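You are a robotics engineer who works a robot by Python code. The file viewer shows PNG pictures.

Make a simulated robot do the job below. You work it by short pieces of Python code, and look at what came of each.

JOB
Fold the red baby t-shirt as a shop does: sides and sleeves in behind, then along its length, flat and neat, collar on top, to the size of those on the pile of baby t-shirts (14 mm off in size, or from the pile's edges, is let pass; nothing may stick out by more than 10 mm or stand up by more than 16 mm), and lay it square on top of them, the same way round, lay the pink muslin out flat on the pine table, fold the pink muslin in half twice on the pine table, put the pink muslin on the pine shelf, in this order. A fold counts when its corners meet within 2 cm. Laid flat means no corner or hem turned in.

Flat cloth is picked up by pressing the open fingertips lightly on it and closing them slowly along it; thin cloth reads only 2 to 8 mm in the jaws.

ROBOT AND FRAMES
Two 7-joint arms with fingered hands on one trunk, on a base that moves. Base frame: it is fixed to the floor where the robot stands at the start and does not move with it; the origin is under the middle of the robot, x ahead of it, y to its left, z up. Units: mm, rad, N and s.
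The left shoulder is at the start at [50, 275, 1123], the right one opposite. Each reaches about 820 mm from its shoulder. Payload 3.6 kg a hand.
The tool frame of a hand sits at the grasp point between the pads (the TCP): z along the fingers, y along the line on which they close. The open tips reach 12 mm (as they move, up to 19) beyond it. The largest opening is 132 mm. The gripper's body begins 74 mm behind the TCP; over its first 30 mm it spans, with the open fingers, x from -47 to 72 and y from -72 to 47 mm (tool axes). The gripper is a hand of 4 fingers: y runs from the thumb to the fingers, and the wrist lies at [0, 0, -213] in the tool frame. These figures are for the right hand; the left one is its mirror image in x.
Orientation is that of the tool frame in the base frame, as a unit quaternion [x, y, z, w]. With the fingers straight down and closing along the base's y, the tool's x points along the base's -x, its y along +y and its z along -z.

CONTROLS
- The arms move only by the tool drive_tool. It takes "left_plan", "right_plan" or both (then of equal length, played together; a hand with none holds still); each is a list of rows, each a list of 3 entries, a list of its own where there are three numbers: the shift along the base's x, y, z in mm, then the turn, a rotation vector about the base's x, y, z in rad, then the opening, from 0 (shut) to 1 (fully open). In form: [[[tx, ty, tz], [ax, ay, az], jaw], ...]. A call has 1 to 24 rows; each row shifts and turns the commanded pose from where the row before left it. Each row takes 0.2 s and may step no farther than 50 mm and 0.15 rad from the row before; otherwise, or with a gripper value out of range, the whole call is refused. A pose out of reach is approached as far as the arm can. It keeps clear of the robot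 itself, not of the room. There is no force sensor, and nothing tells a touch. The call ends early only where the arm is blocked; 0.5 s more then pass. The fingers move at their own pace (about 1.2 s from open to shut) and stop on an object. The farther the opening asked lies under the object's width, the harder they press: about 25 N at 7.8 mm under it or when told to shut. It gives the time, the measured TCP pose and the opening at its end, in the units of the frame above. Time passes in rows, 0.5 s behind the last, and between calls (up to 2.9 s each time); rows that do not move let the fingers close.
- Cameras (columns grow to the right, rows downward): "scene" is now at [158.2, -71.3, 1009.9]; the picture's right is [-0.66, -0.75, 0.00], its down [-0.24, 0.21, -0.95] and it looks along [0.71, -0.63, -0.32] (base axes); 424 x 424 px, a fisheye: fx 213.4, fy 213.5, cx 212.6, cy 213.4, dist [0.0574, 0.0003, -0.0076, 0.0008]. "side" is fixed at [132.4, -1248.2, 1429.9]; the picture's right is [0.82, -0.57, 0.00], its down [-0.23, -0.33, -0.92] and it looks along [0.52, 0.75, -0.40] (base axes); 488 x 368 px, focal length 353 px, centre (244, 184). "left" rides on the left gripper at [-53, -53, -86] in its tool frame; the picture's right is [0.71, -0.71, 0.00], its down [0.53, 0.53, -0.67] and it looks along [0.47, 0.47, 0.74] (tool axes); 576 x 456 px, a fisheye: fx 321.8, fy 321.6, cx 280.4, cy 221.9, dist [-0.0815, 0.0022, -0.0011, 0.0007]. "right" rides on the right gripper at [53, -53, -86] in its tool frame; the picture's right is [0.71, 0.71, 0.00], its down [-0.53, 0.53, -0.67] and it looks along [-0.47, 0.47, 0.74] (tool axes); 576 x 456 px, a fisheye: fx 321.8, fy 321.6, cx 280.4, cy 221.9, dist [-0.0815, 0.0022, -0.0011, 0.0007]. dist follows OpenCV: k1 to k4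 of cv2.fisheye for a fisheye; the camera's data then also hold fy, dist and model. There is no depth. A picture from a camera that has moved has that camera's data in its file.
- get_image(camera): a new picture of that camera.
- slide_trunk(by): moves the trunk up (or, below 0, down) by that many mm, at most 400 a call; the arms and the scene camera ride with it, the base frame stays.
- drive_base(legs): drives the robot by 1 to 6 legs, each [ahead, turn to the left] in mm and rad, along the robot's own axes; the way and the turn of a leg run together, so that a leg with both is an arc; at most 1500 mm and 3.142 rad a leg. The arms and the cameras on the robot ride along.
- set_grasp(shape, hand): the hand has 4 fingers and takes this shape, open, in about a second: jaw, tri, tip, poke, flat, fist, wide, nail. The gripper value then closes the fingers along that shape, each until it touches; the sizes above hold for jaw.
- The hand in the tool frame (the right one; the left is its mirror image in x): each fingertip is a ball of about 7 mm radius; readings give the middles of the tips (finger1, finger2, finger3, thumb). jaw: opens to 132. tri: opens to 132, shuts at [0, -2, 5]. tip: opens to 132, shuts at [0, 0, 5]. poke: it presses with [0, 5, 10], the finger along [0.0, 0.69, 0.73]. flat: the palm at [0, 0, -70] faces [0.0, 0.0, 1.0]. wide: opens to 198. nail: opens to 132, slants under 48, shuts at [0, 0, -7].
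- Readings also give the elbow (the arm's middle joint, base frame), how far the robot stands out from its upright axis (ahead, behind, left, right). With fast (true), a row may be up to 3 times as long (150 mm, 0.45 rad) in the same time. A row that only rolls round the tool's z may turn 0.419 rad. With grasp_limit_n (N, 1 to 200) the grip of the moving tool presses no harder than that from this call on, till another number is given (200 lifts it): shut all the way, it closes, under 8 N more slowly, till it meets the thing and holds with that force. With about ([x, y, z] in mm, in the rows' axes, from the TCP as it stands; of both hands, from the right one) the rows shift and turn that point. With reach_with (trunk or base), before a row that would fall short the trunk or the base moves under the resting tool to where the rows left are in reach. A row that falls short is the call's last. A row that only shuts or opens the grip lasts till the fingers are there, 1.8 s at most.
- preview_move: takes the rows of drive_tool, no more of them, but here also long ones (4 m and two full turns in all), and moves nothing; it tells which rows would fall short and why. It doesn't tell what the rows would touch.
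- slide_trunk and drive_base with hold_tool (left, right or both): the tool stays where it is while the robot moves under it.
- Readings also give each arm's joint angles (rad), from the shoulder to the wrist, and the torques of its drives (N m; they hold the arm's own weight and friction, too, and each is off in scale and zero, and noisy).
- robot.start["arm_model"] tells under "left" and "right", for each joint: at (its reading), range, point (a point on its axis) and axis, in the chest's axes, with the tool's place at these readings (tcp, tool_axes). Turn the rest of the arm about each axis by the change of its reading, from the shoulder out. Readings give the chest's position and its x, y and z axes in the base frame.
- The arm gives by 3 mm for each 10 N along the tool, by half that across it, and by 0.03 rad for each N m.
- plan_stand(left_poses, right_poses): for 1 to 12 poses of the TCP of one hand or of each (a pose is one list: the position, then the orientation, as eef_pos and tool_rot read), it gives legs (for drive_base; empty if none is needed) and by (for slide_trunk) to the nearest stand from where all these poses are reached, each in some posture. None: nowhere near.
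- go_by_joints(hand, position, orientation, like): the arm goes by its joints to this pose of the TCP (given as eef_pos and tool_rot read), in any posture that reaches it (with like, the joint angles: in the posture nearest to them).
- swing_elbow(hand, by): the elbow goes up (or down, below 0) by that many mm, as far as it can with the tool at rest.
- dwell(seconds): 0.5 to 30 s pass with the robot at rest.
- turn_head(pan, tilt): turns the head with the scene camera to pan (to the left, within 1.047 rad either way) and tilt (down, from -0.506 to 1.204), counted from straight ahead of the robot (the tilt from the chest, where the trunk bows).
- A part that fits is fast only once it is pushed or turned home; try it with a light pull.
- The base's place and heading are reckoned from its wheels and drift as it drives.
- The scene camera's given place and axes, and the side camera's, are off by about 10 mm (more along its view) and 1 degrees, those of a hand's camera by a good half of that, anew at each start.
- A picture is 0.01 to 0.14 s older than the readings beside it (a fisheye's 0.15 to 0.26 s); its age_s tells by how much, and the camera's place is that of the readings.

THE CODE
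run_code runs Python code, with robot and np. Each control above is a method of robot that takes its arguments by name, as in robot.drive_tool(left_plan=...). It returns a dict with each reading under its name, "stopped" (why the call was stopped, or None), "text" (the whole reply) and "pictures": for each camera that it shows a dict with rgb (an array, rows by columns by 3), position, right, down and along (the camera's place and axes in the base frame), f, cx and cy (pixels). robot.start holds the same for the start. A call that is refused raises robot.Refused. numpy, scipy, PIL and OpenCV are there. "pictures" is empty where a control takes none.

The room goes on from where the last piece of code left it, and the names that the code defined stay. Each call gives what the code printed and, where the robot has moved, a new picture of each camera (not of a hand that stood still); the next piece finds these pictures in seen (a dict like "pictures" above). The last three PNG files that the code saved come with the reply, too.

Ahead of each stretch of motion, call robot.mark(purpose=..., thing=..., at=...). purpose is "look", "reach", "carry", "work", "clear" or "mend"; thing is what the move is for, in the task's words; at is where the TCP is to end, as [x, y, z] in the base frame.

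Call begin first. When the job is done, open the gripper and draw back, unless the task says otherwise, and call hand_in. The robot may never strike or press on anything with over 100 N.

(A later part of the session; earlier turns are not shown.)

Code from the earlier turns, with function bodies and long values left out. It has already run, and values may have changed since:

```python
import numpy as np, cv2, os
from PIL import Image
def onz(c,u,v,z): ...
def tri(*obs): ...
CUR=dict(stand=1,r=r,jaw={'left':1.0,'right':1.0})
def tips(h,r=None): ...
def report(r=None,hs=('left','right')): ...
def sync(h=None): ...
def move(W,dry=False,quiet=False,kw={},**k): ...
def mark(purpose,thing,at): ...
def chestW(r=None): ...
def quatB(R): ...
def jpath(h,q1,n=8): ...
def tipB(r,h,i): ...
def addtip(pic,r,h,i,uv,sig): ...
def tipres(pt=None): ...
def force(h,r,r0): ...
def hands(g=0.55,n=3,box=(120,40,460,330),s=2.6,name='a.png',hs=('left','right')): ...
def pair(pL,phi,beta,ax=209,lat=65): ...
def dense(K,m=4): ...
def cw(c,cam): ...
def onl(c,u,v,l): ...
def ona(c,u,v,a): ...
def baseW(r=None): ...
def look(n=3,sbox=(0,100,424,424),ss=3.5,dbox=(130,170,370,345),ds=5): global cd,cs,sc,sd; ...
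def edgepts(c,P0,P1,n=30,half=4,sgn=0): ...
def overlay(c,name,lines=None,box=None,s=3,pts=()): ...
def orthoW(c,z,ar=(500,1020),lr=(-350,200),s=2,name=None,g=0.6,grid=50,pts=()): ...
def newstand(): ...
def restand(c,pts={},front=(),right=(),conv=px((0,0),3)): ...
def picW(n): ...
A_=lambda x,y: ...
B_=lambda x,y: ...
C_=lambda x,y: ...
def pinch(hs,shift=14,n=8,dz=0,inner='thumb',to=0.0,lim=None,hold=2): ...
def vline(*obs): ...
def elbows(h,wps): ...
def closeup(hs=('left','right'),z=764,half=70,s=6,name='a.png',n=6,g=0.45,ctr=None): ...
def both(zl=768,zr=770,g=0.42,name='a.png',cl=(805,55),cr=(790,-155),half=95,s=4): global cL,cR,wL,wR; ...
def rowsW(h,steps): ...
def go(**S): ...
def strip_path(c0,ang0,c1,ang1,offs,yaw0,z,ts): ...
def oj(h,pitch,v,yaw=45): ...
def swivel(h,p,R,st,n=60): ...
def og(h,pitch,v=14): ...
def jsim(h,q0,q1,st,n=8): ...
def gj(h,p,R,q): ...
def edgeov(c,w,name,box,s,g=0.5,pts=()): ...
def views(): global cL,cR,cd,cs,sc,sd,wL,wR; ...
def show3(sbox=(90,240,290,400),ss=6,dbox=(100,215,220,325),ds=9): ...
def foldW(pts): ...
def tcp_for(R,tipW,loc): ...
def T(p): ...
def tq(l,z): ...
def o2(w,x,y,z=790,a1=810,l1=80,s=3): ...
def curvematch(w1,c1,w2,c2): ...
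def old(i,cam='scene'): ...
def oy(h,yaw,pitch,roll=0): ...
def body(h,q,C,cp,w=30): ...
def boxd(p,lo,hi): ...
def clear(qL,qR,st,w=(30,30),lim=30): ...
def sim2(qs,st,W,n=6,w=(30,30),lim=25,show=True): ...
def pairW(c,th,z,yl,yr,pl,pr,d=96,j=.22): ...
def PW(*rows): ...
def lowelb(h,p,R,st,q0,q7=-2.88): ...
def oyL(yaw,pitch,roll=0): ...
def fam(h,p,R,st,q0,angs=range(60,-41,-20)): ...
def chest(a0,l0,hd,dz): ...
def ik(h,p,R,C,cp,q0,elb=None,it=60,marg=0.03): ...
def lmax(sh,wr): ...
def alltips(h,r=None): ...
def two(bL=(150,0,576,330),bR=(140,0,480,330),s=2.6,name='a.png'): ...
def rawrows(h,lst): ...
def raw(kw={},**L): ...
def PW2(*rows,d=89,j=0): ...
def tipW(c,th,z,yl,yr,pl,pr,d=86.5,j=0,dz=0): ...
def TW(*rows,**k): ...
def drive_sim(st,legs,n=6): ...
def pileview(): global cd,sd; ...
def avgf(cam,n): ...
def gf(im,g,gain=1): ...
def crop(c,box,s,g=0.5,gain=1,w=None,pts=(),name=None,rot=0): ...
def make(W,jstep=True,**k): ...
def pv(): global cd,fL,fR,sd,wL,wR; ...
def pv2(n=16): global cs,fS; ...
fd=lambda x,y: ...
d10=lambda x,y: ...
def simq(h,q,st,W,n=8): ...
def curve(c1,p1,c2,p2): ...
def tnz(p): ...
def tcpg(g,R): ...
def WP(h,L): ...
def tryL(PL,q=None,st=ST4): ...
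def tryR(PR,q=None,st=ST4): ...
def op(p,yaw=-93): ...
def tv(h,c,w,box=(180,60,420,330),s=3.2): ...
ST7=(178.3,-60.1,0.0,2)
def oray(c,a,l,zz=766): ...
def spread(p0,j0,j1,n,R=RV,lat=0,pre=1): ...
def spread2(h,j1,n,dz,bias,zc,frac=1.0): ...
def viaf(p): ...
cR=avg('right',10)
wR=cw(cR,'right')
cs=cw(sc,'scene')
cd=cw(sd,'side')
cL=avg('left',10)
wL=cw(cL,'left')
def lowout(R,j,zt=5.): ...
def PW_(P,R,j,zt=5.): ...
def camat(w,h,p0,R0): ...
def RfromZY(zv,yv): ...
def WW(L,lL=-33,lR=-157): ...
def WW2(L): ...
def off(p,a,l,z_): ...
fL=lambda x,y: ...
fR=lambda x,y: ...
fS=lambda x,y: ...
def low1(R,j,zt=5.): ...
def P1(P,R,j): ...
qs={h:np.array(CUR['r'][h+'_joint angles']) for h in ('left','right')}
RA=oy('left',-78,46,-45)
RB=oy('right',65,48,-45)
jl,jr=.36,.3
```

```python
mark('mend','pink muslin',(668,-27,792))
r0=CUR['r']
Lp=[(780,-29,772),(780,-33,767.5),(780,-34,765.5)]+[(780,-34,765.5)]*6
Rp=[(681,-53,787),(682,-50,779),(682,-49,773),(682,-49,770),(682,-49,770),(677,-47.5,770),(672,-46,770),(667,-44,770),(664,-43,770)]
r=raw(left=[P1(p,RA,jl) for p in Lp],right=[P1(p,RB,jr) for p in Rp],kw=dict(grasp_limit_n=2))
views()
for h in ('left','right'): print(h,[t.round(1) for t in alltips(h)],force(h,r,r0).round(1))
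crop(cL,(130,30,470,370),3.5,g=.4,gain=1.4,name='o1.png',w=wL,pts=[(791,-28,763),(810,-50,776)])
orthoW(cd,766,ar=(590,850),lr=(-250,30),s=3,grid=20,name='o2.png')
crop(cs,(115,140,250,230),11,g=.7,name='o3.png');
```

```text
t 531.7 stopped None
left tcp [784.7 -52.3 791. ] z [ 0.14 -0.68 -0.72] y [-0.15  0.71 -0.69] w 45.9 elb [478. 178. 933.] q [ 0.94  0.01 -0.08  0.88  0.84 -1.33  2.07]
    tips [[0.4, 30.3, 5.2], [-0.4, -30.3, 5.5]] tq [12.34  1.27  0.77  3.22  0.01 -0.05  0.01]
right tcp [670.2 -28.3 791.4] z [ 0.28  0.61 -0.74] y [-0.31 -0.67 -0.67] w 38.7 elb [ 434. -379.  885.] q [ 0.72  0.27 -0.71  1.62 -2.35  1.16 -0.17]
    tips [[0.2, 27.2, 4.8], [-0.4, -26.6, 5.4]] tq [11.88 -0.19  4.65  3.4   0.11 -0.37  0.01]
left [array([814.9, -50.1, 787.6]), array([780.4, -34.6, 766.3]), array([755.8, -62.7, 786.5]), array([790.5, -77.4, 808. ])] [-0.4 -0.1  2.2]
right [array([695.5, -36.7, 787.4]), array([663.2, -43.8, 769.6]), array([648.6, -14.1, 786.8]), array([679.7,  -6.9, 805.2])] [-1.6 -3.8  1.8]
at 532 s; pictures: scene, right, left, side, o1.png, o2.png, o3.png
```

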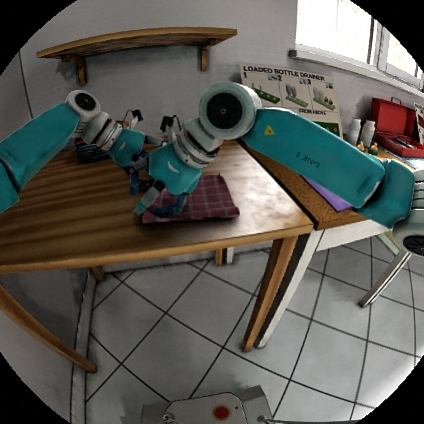

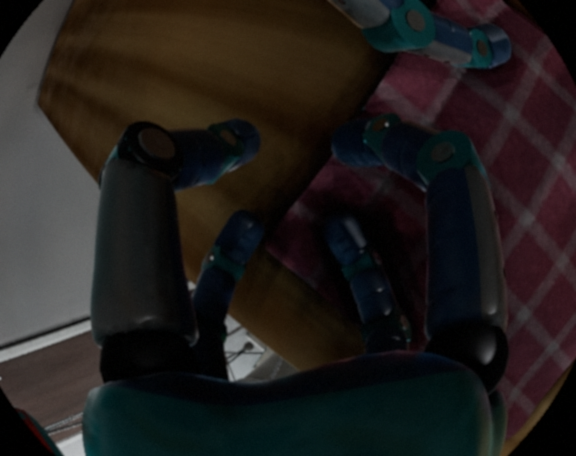

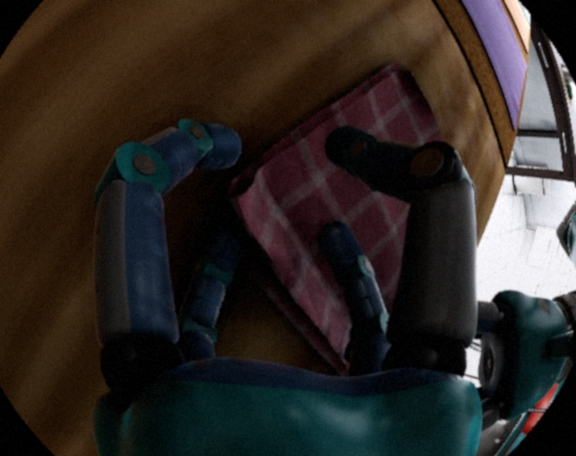

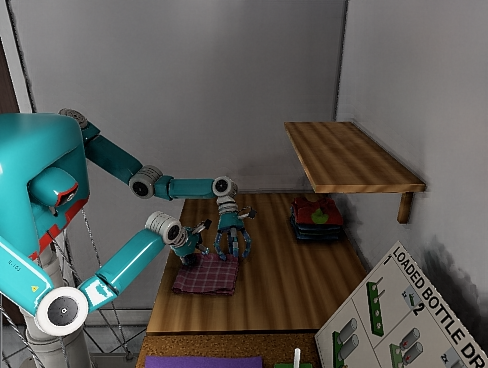

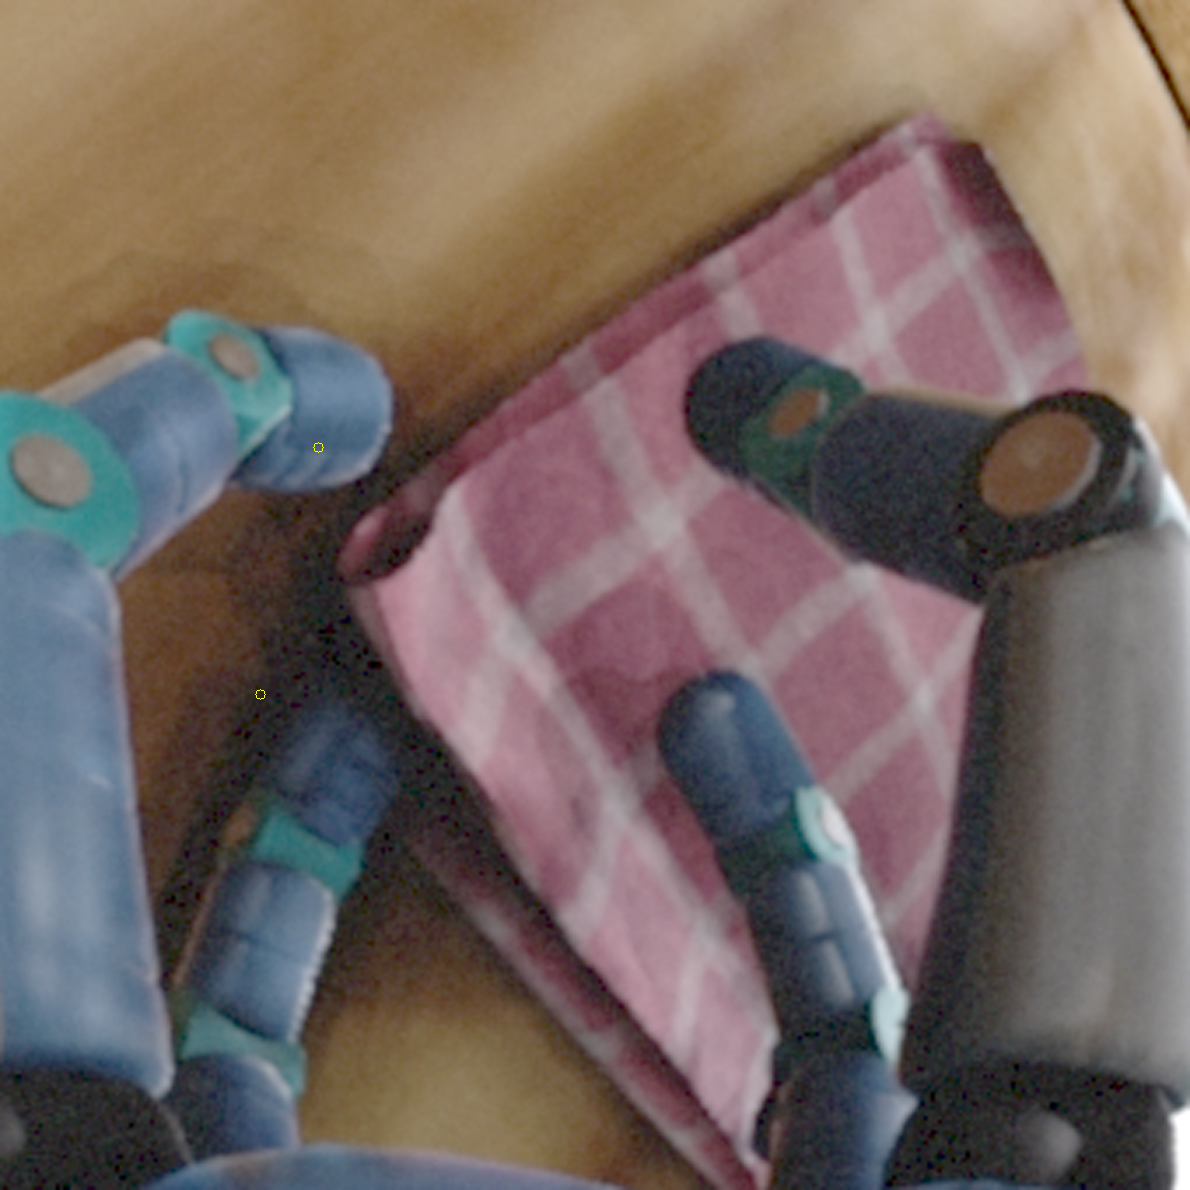

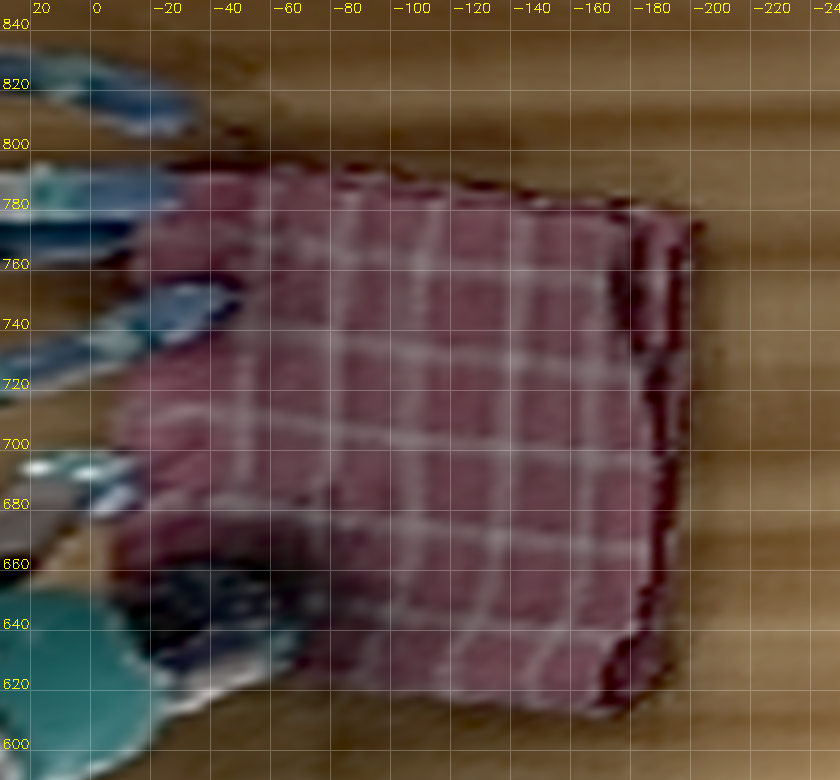

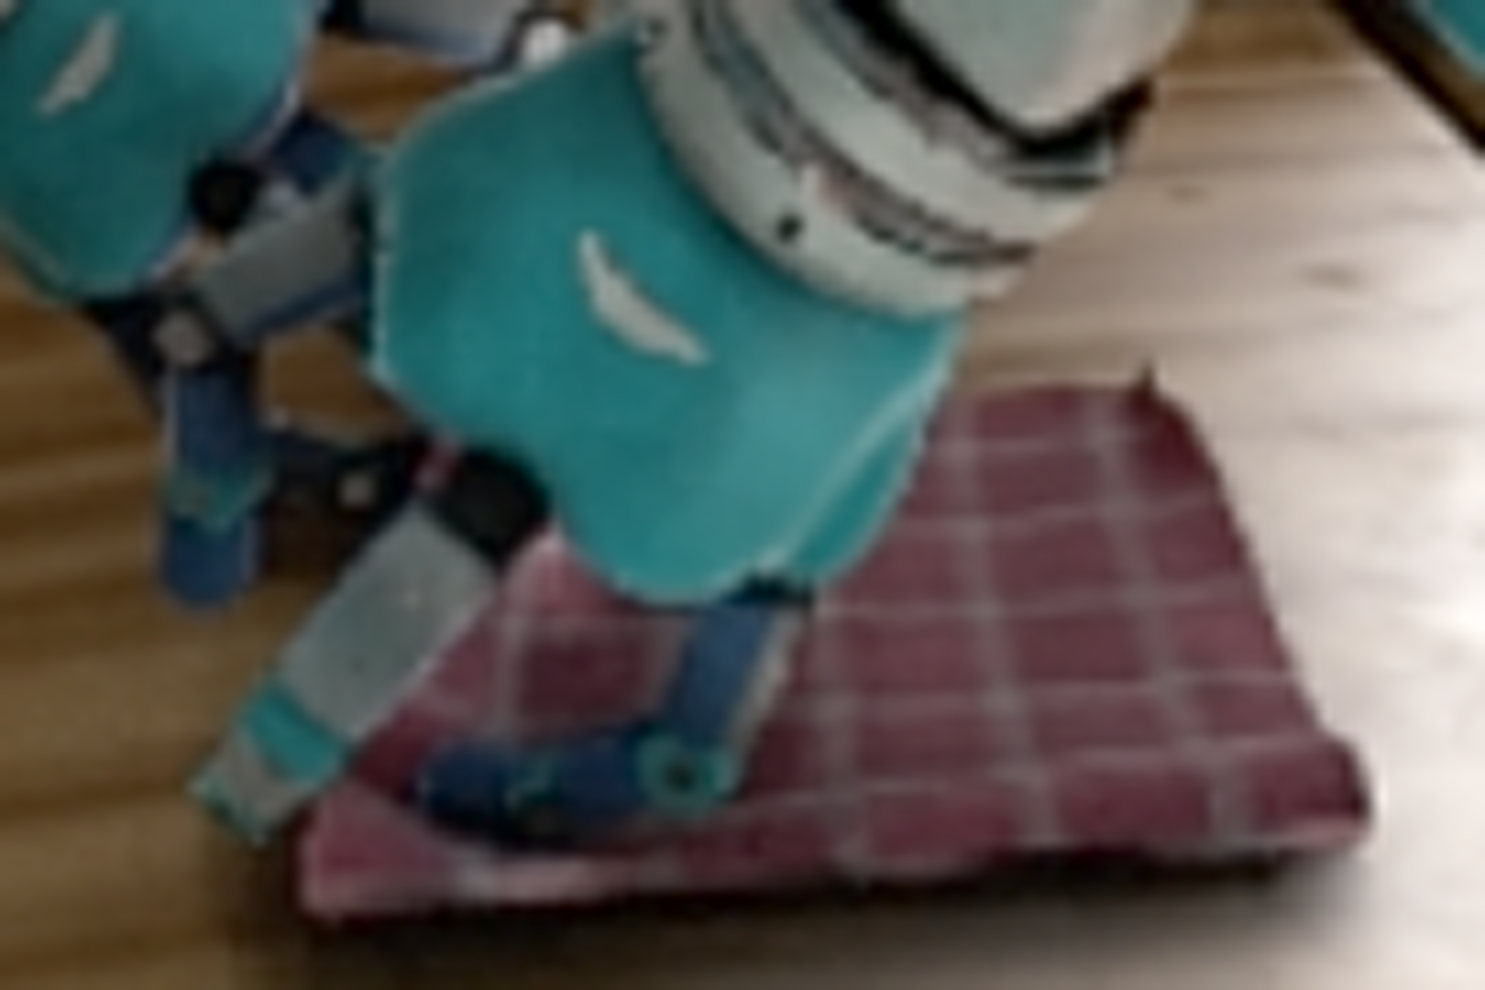

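```python
a=orthoW(wL,765,ar=(690,830),lr=(-220,-10),s=5,grid=10,g=.4,name='o1.png')
fL=lambda x,y:(wL,130+(x+.5)/3.5-.5,30+(y+.5)/3.5-.5)
for z_ in (768,772,776): print(z_,onz(*fL(342,570),z_).round())
for n,p in dict(s1=(455,490),s2=(605,385),s3=(730,295),s4=(840,215),s5=(925,155),c3=(930,113),c4=(985,150)).items(): print(n,onz(*fL(*p),766).round())
crop(cd,(165,235,255,305),14,name='o2.png');
```

```text
768 [796. -45. 768.]
772 [797. -44. 772.]
776 [798. -43. 776.]
s1 [792. -63. 766.]
s2 [788. -89. 766.]
s3 [ 784. -116.  766.]
s4 [ 781. -147.  766.]
s5 [ 778. -176.  766.]
c3 [ 783. -185.  766.]
c4 [ 769. -196.  766.]
at 532 s; pictures: o1.png, o2.png
```

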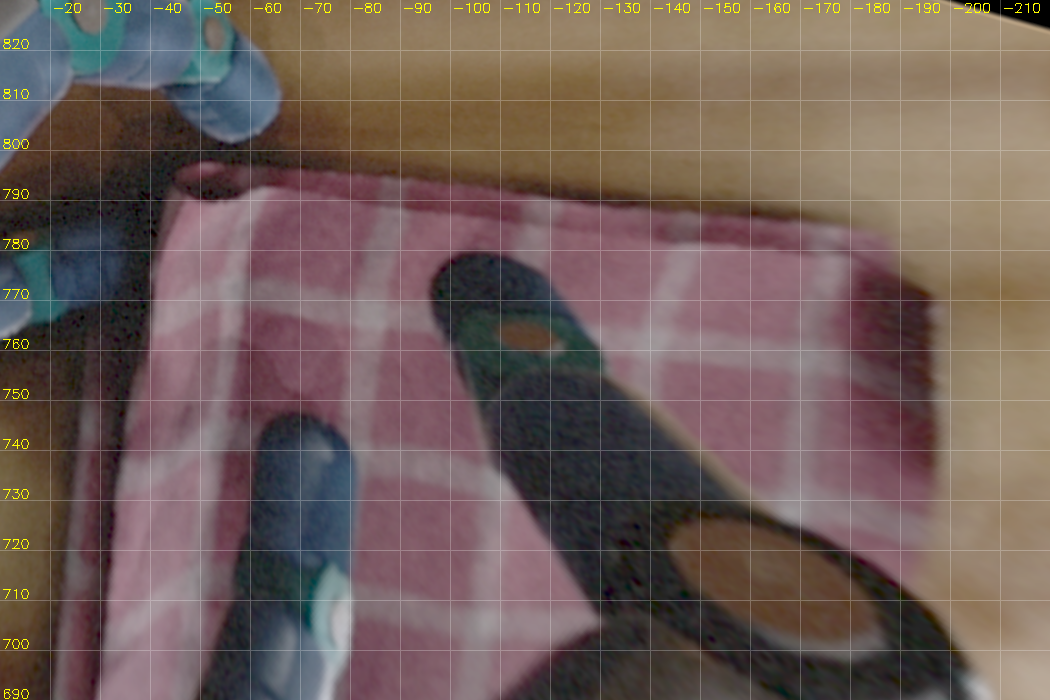

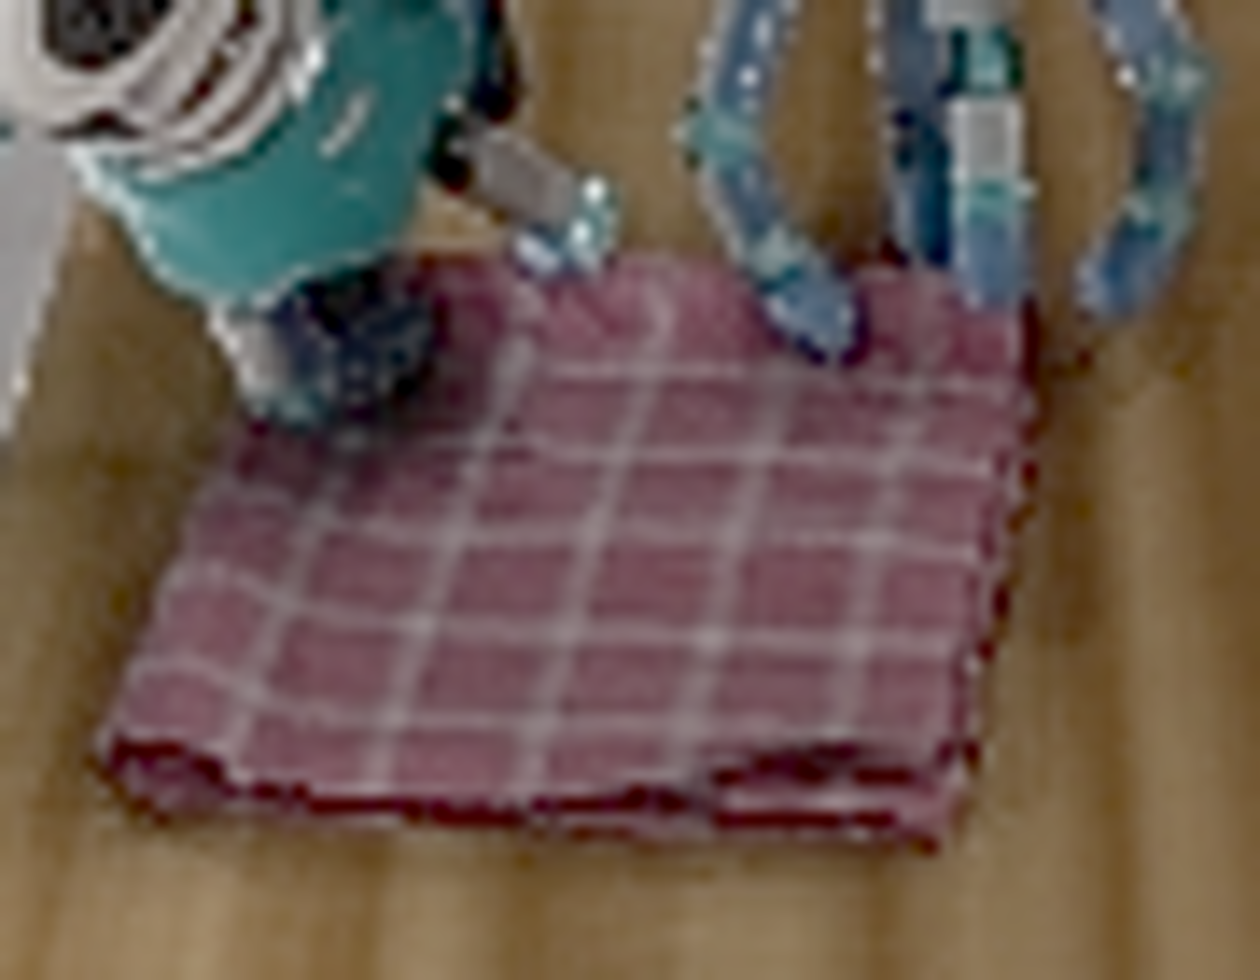

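```python
RA2=oy('left',-80,51,-45); RB2=oy('right',72,51,-45); j2=.26
Lb=[P1((780,-29,773),RA,jl),P1((780,-27,788),RA,jl),P1((782,-48,796),RA2,j2),P1((783,-68,790),RA2,j2),P1((783,-76,781),RA2,j2),P1((783,-72,775),RA2,j2),P1((783,-64,772),RA2,j2),P1((783,-57,769),RA2,j2),P1((783,-51,767.5),RA2,j2),P1((783,-45,766.5),RA2,j2),P1((783,-43,766),RA2,j2),P1((783,-43,766),RA2,j2)]
Rb=[P1((664,-43,779),RB,jr),P1((672,-62,796),RB,jr),P1((690,-105,802),RB2,j2),P1((715,-140,800),RB2,j2),P1((745,-156,790),RB2,j2),P1((762,-160,779),RB2,j2),P1((764,-168,774),RB2,j2),P1((764,-176,771),RB2,j2),P1((764,-183,769),RB2,j2),P1((764,-189,768),RB2,j2),P1((764,-191,767.5),RB2,j2),P1((764,-191,767.5),RB2,j2)]
qs={h:np.array(CUR['r'][h+'_joint angles']) for h in ('left','right')}
_=sim2(qs,ST7,{'left':Lb[:9],'right':Rb[:9]},n=2)
```

```text
l [784. -47. 798.] err 0 elb [476. 181. 931.] wr [753.  99. 952.] [ 0.95  0.02 -0.07  0.88  0.85 -1.35  2.07]
r [671. -28. 801.] err 0 elb [ 437. -378.  885.] wr [ 610. -158.  960.] [ 0.74  0.27 -0.7   1.62 -2.32  1.19 -0.17]
      {'Lfing-table': 6, 'Rfing-table': 12, 'Lfing-Rfing': 20}
l [784. -45. 813.] err 0 elb [478. 184. 933.] wr [753. 101. 967.] [ 0.95  0.03 -0.07  0.93  0.85 -1.39  2.11]
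r [679. -47. 818.] err 0 elb [ 442. -391.  892.] wr [ 618. -177.  977.] [ 0.75  0.31 -0.66  1.65 -2.27  1.22 -0.18]
      {'Lfing-table': 21}
l [785. -63. 815.] err 0 elb [490. 167. 956.] wr [761.  70. 982.] [ 1.05  0.01 -0.11  0.82  0.81 -1.4   2.12]
r [695. -90. 821.] err 0 elb [ 454. -415.  912.] wr [ 653. -219.  988.] [ 0.8   0.4  -0.62  1.57 -2.07  1.27 -0.4 ]
      {'Lfing-Rfing': 21}
l [786. -83. 809.] err 0 elb [492. 154. 965.] wr [762.  50. 976.] [ 1.09 -0.03 -0.12  0.73  0.81 -1.34  2.11]
r [ 720. -125.  819.] err 0 elb [ 456. -428.  921.] wr [ 678. -254.  986.] [ 0.81  0.45 -0.58  1.48 -2.    1.27 -0.52]
      {'Lfing-Rfing': 17, 'Lfing-table': 23}
l [786. -91. 800.] err 0 elb [493. 147. 969.] wr [762.  42. 967.] [ 1.1  -0.04 -0.12  0.67  0.81 -1.3   2.09]
r [ 750. -141.  809.] err 0 elb [ 466. -422.  930.] wr [ 708. -270.  976.] [ 0.85  0.44 -0.56  1.32 -1.95  1.24 -0.64]
      {'Lfing-table': 14, 'Lfing-Rfing': 16, 'Rfing-table': 23}
l [786. -87. 794.] err 0 elb [492. 149. 967.] wr [762.  46. 961.] [ 1.09 -0.04 -0.12  0.66  0.81 -1.29  2.07]
r [ 767. -145.  798.] err 0 elb [ 472. -412.  935.] wr [ 725. -274.  965.] [ 0.88  0.41 -0.56  1.2  -1.93  1.22 -0.73]
      {'Lfing-Rfing': 7, 'Lfing-table': 8, 'Rfing-table': 12}
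l [786. -79. 791.] err 0 elb [491. 154. 963.] wr [762.  54. 958.] [ 1.08 -0.03 -0.11  0.68  0.81 -1.3   2.07]
r [ 769. -153.  793.] err 0 elb [ 471. -415.  934.] wr [ 727. -282.  960.] [ 0.88  0.42 -0.55  1.18 -1.92  1.22 -0.75]
      {'Lfing-table': 5, 'Rfing-table': 7, 'Lfing-Rfing': 19}
l [786. -72. 788.] err 0 elb [490. 159. 959.] wr [762.  61. 955.] [ 1.06 -0.02 -0.11  0.7   0.81 -1.31  2.06]
r [ 769. -161.  790.] err 0 elb [ 469. -419.  933.] wr [ 727. -290.  957.] [ 0.87  0.43 -0.55  1.18 -1.91  1.22 -0.77]
      {'Lfing-table': 2, 'Rfing-table': 4}
l [786. -66. 787.] err 0 elb [489. 162. 956.] wr [762.  67. 954.] [ 1.05 -0.01 -0.11  0.71  0.82 -1.32  2.05]
r [ 769. -168.  788.] err 0 elb [ 467. -423.  933.] wr [ 727. -297.  955.] [ 0.86  0.44 -0.54  1.18 -1.9   1.22 -0.78]
      {'Lfing-table': 0, 'Rfing-table': 2}
at 532 s; pictures: none, as the robot has not moved
```

```python
mark('mend','pink muslin',(786,-58,785))
Lb[4]=P1((783,-73,780),RA2,j2); Lb[5]=P1((783,-69,774),RA2,j2); Lb[6]=P1((783,-63,771.5),RA2,j2)
Rb[4]=P1((745,-159,790),RB2,j2); Rb[5]=P1((762,-163,779),RB2,j2); Rb[6]=P1((764,-169,774),RB2,j2)
Lb2=Lb+[P1((783,-43,772),RA2,j2),P1((781,-36,790),RA2,j2),P1((776,-12,812),RA2,j2)]
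Rb2=Rb+[P1((764,-191,774),RB2,j2),P1((762,-196,792),RB2,j2),P1((755,-212,815),RB2,j2)]
r=raw(left=Lb2,right=Rb2,kw=dict(grasp_limit_n=2))
views()
a=orthoW(wL,765,ar=(590,830),lr=(-230,10),s=3.5,grid=20,g=.45); b=orthoW(wR,765,ar=(590,830),lr=(-230,10),s=3.5,grid=20,g=.45)
Image.fromarray(np.hstack([a,b])).save('o1.png')
crop(cd,(165,235,255,305),14,name='o2.png')
crop(cs,(135,160,250,230),13,g=.7,name='o3.png');
```

```text
t 535.2 stopped None
left tcp [779.3 -27.6 830.7] z [ 0.11 -0.62 -0.78] y [-0.14  0.77 -0.62] w 32.7 elb [486. 194. 942.] q [ 0.96  0.08 -0.12  1.02  0.84 -1.5   2.17]
    tips [[-0.2, 25.3, 5.7], [-0.3, -22.6, 6.0]] tq [14.36  1.99  1.61  3.82  0.36  0.14 -0.02]
right tcp [ 759.2 -197.3  834.8] z [ 0.2   0.6  -0.78] y [-0.24 -0.74 -0.63] w 32.1 elb [ 464. -454.  946.] q [ 0.84  0.54 -0.49  1.36 -1.87  1.31 -0.7 ]
    tips [[0.2, 23.4, 5.9], [-0.9, -24.5, 5.8]] tq [13.31  4.55  5.55  3.05  0.46 -0.19 -0.07]
at 535 s; pictures: scene, right, left, side, o1.png, o2.png, o3.png
```

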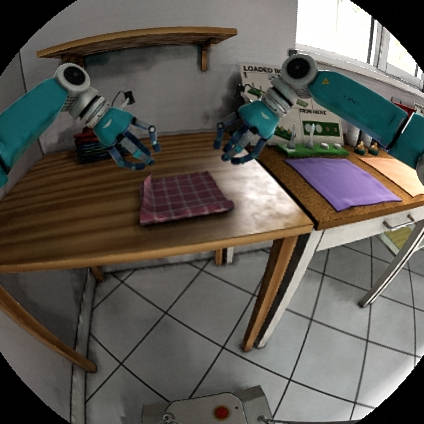

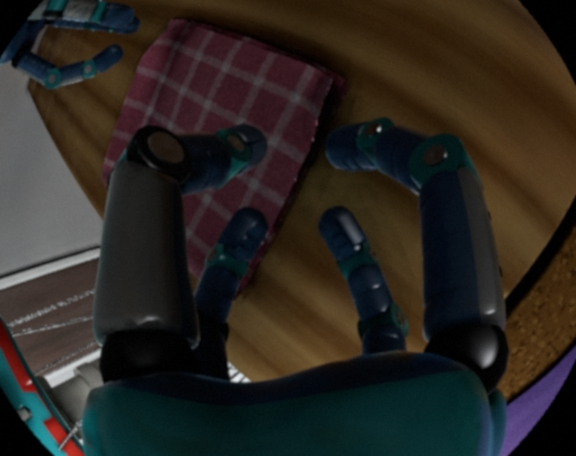

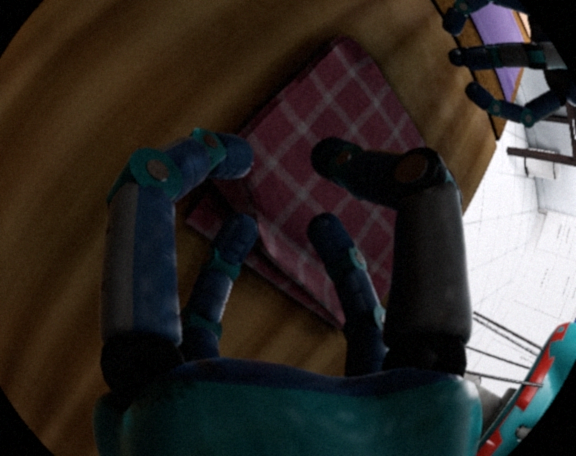

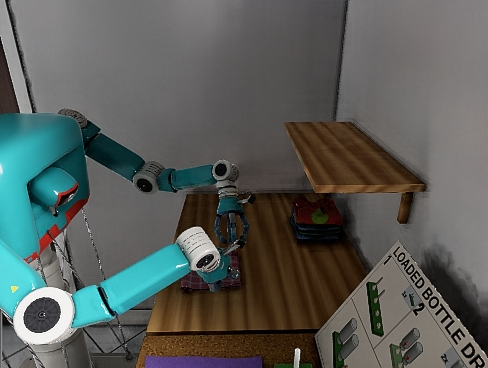

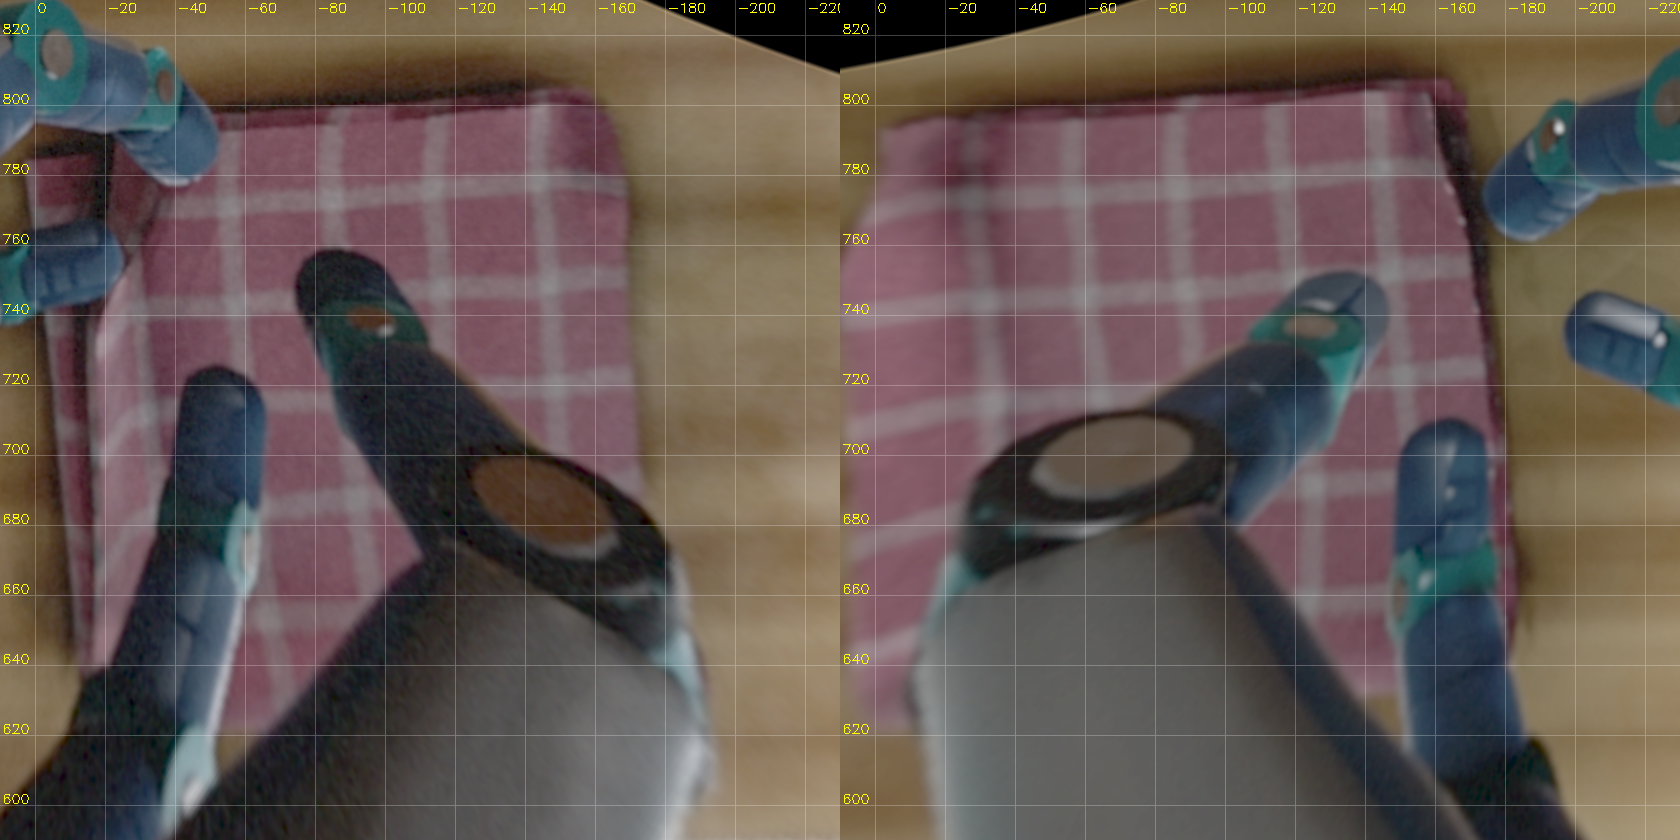

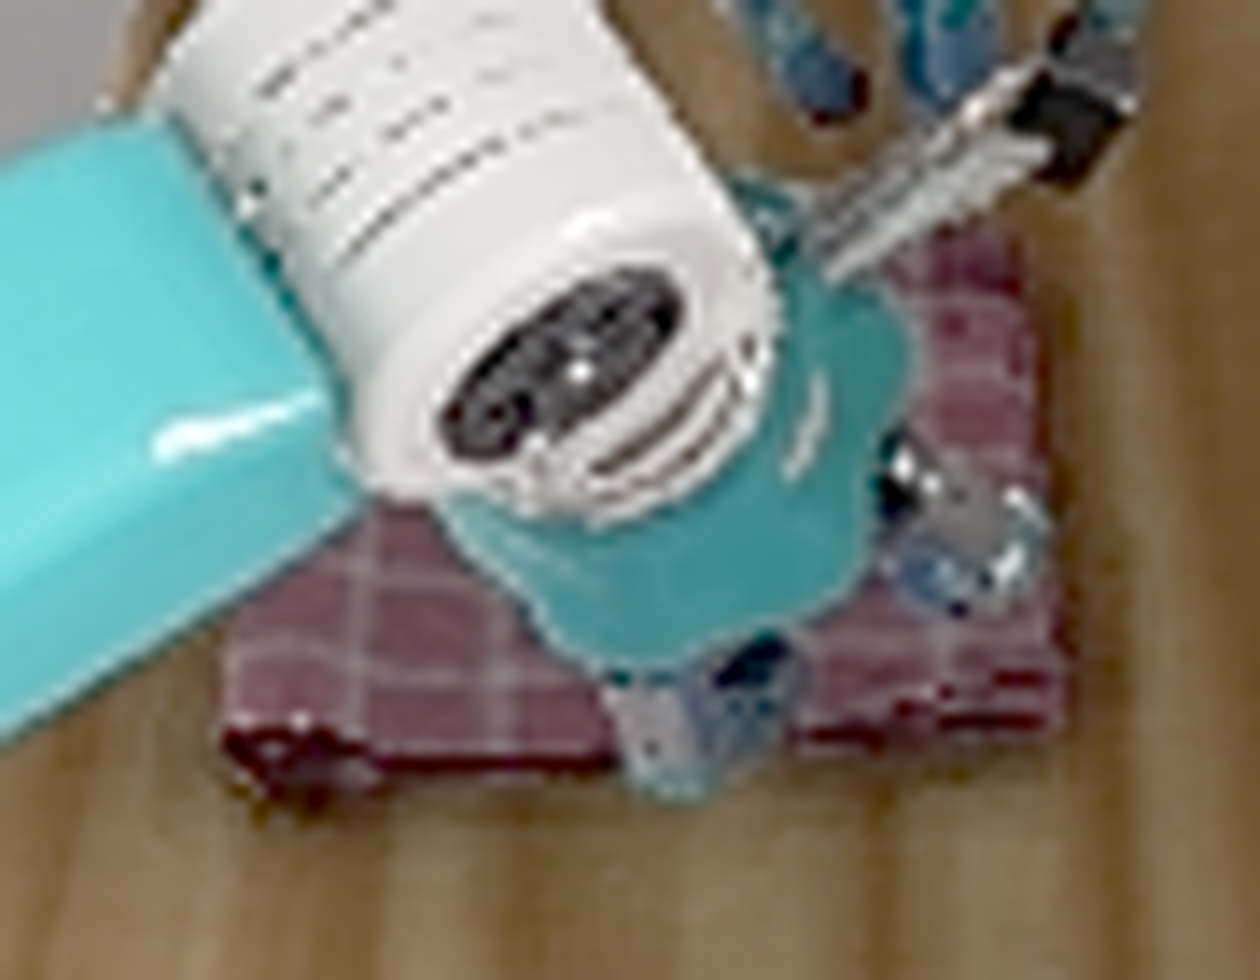

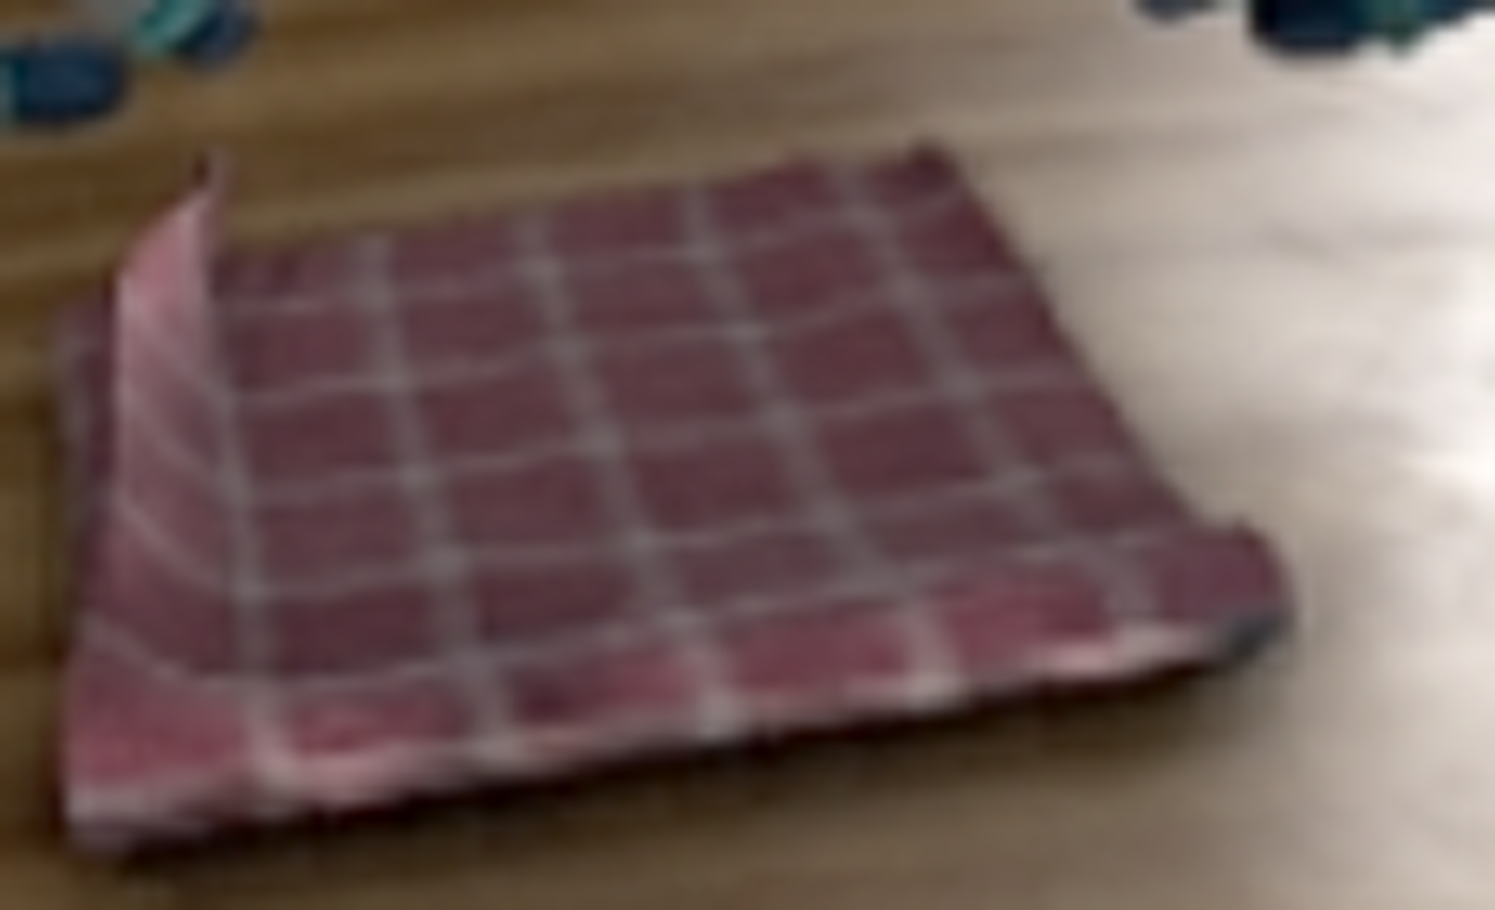

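```python
crop(cL,(170,110,370,350),5,g=.4,gain=1.5,name='o1.png')
crop(cR,(90,5,360,200),5.5,g=.45,gain=1.3,name='o2.png')
fS=lambda x,y:(cs,135+(x+.5)/13-.5,160+(y+.5)/13-.5)
print('tip',tri(fS(215,150),(wR,171,20)))
print('edge1',tri(fS(125,262),(wR,142,57)))
print('lowerL',onz(wL,186,223,763))
```

```text
tip (array([792.33, -31.64, 788.3 ]), [1.2, 1.2])
edge1 (array([756.06, -17.75, 786.87]), [1.4, 1.4])
lowerL [782.34   3.51 763.  ]
at 535 s; pictures: o1.png, o2.png
```

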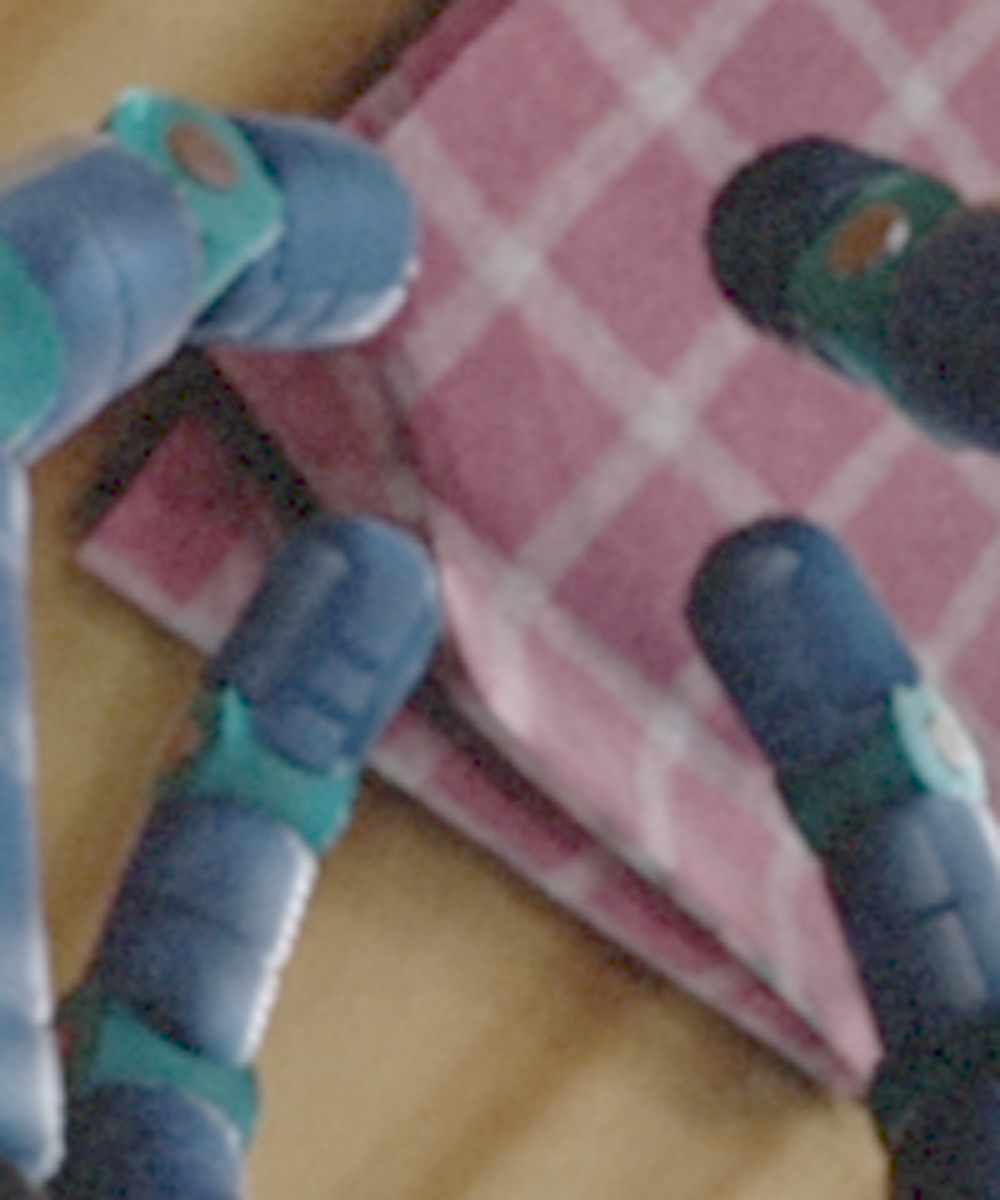

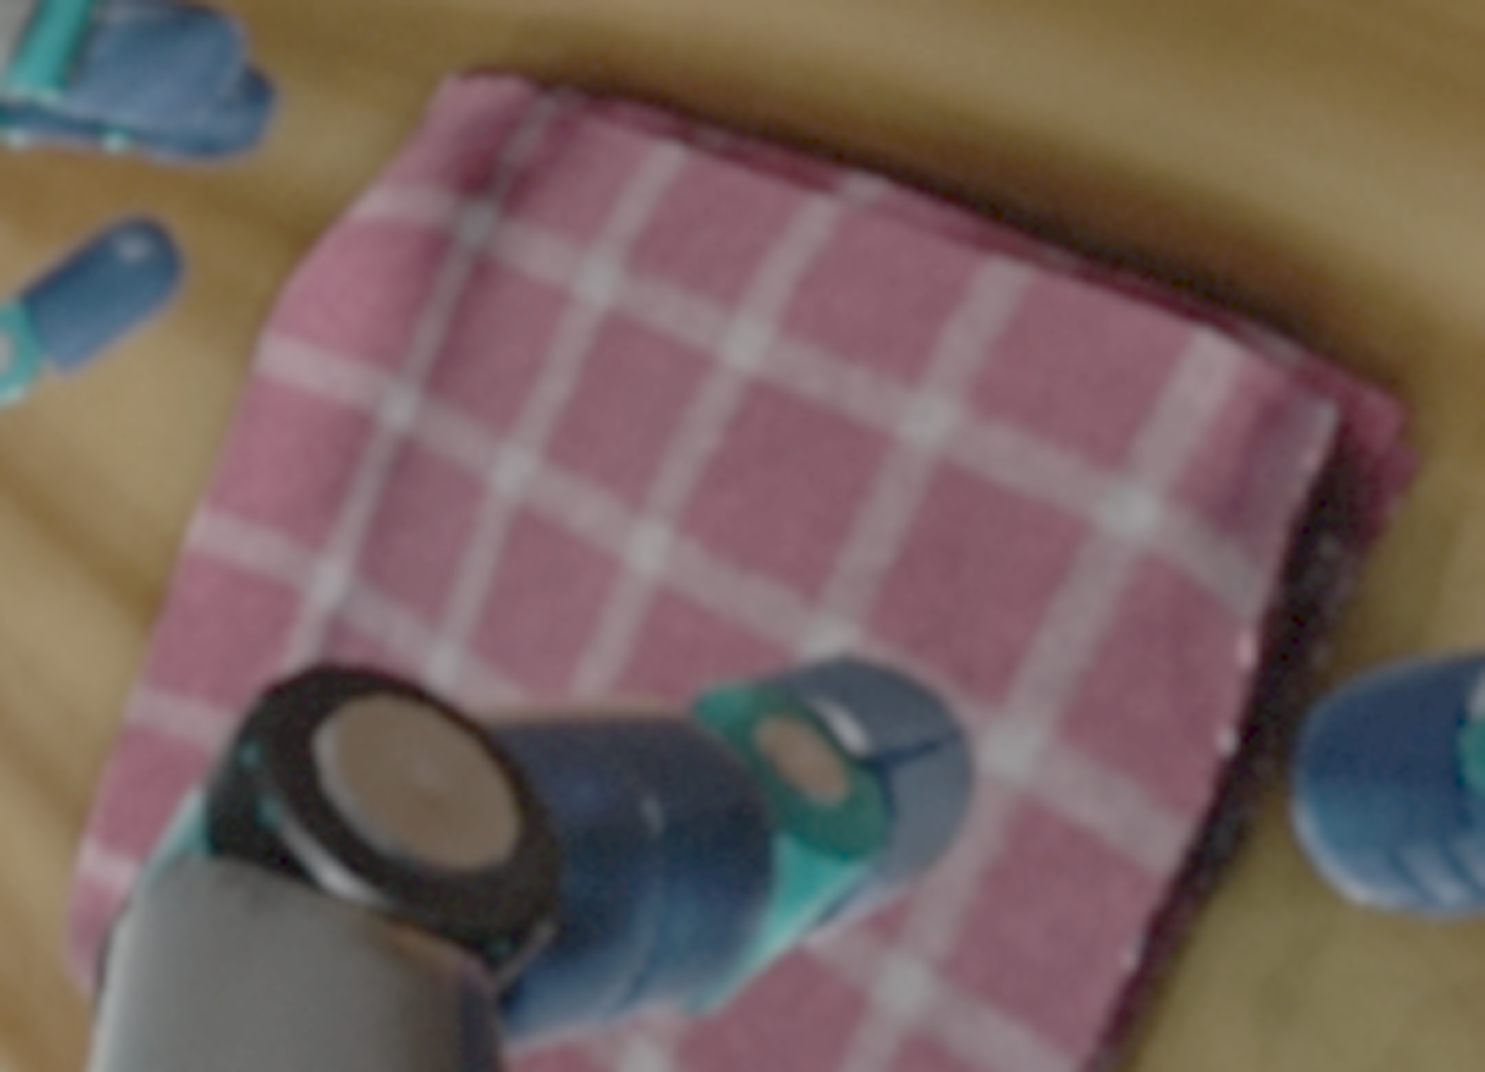

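```python
def low2(R,j,zt=5.):
    r_=7+66*j; T4=sorted([R@np.array(v) for v in ([r_,0,zt],[0,r_,zt],[-r_,0,zt],[0,-r_,zt])],key=lambda v:v[2]); return (T4[0]+T4[1])/2
def P2(P,R,j): return (np.array(P,float)-low2(R,j),R,j)
RA3=oy('left',-86,64,0); j3=.28; RB3=oy('right',72,51,-45); j4=.17
La=[P2((768,-40,815),RA3,j3),P2((768,-56,800),RA3,j3),P2((768,-57,782),RA3,j3)]
Ra=[P1((757,-165,800),RB3,j4),P1((760,-138,778),RB3,j4),P1((760,-136,766),RB3,j4)]
qs={h:np.array(CUR['r'][h+'_joint angles']) for h in ('left','right')}
_=sim2(qs,ST7,{'left':La+[P2((767,-10,766),RA3,j3)],'right':Ra+Ra[-1:]},n=4)
r_=7+66*j3; print([(La[-1][0]+RA3@np.array(v)).round() for v in ([r_,0,5],[0,r_,5],[-r_,0,5],[0,-r_,5])])
```

```text
l [769. -54. 827.] err 0 elb [506. 170. 986.] wr [ 763.   40. 1021.] [ 1.15  0.07 -0.34  0.8   0.87 -1.52  1.4 ]
r [ 760. -155.  815.] err 0 elb [ 470. -424.  937.] wr [ 718. -283.  982.] [ 0.87  0.45 -0.54  1.28 -1.92  1.26 -0.69]
      {}
l [769. -70. 812.] err 0 elb [505. 155. 990.] wr [ 763.   24. 1006.] [ 1.17  0.03 -0.35  0.71  0.86 -1.46  1.38]
r [ 763. -128.  793.] err 0 elb [ 473. -402.  932.] wr [ 721. -256.  960.] [ 0.89  0.38 -0.57  1.2  -1.95  1.2  -0.7 ]
      {'Rfing-table': 11, 'Lfing-Rfing': 12}
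l [769. -71. 794.] err 0 elb [503. 151. 988.] wr [763.  23. 988.] [ 1.17  0.01 -0.35  0.65  0.86 -1.41  1.35]
r [ 763. -126.  781.] err 0 elb [ 471. -398.  929.] wr [ 721. -254.  948.] [ 0.88  0.37 -0.58  1.17 -1.96  1.18 -0.72]
      {'Rfing-table': -1, 'Lfing-Rfing': 10, 'Lfing-table': 15}
l [768. -24. 778.] err 0 elb [497. 187. 963.] wr [762.  70. 972.] [ 1.06  0.1  -0.35  0.79  0.87 -1.46  1.32]
r [ 763. -126.  781.] err 0 elb [ 471. -398.  929.] wr [ 721. -254.  948.] [ 0.88  0.37 -0.58  1.17 -1.96  1.18 -0.72]
      {'Rfing-table': -1, 'Lfing-table': -1}
[array([750., -58., 782.]), array([786., -56., 782.]), array([788., -88., 798.]), array([752., -91., 798.])]
at 535 s; pictures: none, as the robot has not moved
```

```python
mark('mend','pink muslin',(768,-24,778))
r0=CUR['r']
sw=[(768,-50,779),(768,-42,776),(767.5,-34,774),(767,-26,772.5),(766.5,-18,771),(766,-13,769),(766,-11,767),(766,-11,765.5),(766,-11,765.5),(766,-11,765.5),(766,-11,765.5),(766,-11,765.5),(766,-11,772),(766,-9,790),(765,0,812)]
r=move({'left':La+[P2(p,RA3,j3) for p in sw],'right':Ra+[Ra[-1]]*len(sw)},step=25,rstep=.14,kw=dict(grasp_limit_n=2))
views()
for h in ('left','right'): print(h,[t.round(1) for t in alltips(h)],force(h,r,r0).round(1))
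crop(cL,(130,30,470,370),3.5,g=.4,gain=1.4,name='o1.png')
crop(cR,(40,0,400,220),4,g=.45,gain=1.3,name='o2.png')
crop(cs,(125,150,250,230),12,g=.7,name='o3.png');
```

```text
t 539.1 stopped None
left tcp [766.8 -13.9 824.7] z [ 0.03 -0.44 -0.9 ] y [ 0.66  0.68 -0.31] w 36.3 elb [502. 200. 966.] q [ 1.05  0.14 -0.31  0.97  0.86 -1.59  1.4 ]
    tips [[0.4, 24.9, 5.4], [-0.8, -24.5, 5.6]] tq [14.81  1.97  2.19  3.25  0.22  0.12 -0.01]
right tcp [ 763.2 -125.7  783.4] z [ 0.19  0.6  -0.78] y [-0.24 -0.74 -0.63] w 23.1 elb [ 473. -402.  933.] q [ 0.88  0.38 -0.6   1.2  -1.96  1.17 -0.7 ]
    tips [[0.2, 17.1, 4.5], [-0.3, -17.6, 5.3]] tq [12.4   2.77  4.02  2.45  0.1   0.   -0.03]
left [array([785.6, -30.7, 827.8]), array([783.1,   1. , 811.9]), array([747.6,  -1.1, 812. ]), array([751.4, -33.5, 827.6])] [-1.   0.2  0. ]
right [array([ 781.4, -128.5,  780.4]), array([ 760.1, -135.7,  769.2]), array([ 747.2, -117.2,  779.7]), array([ 768.2, -109.4,  790.3])] [-2.  -3.8  4.5]
at 539 s; pictures: scene, right, left, side, o1.png, o2.png, o3.png
```

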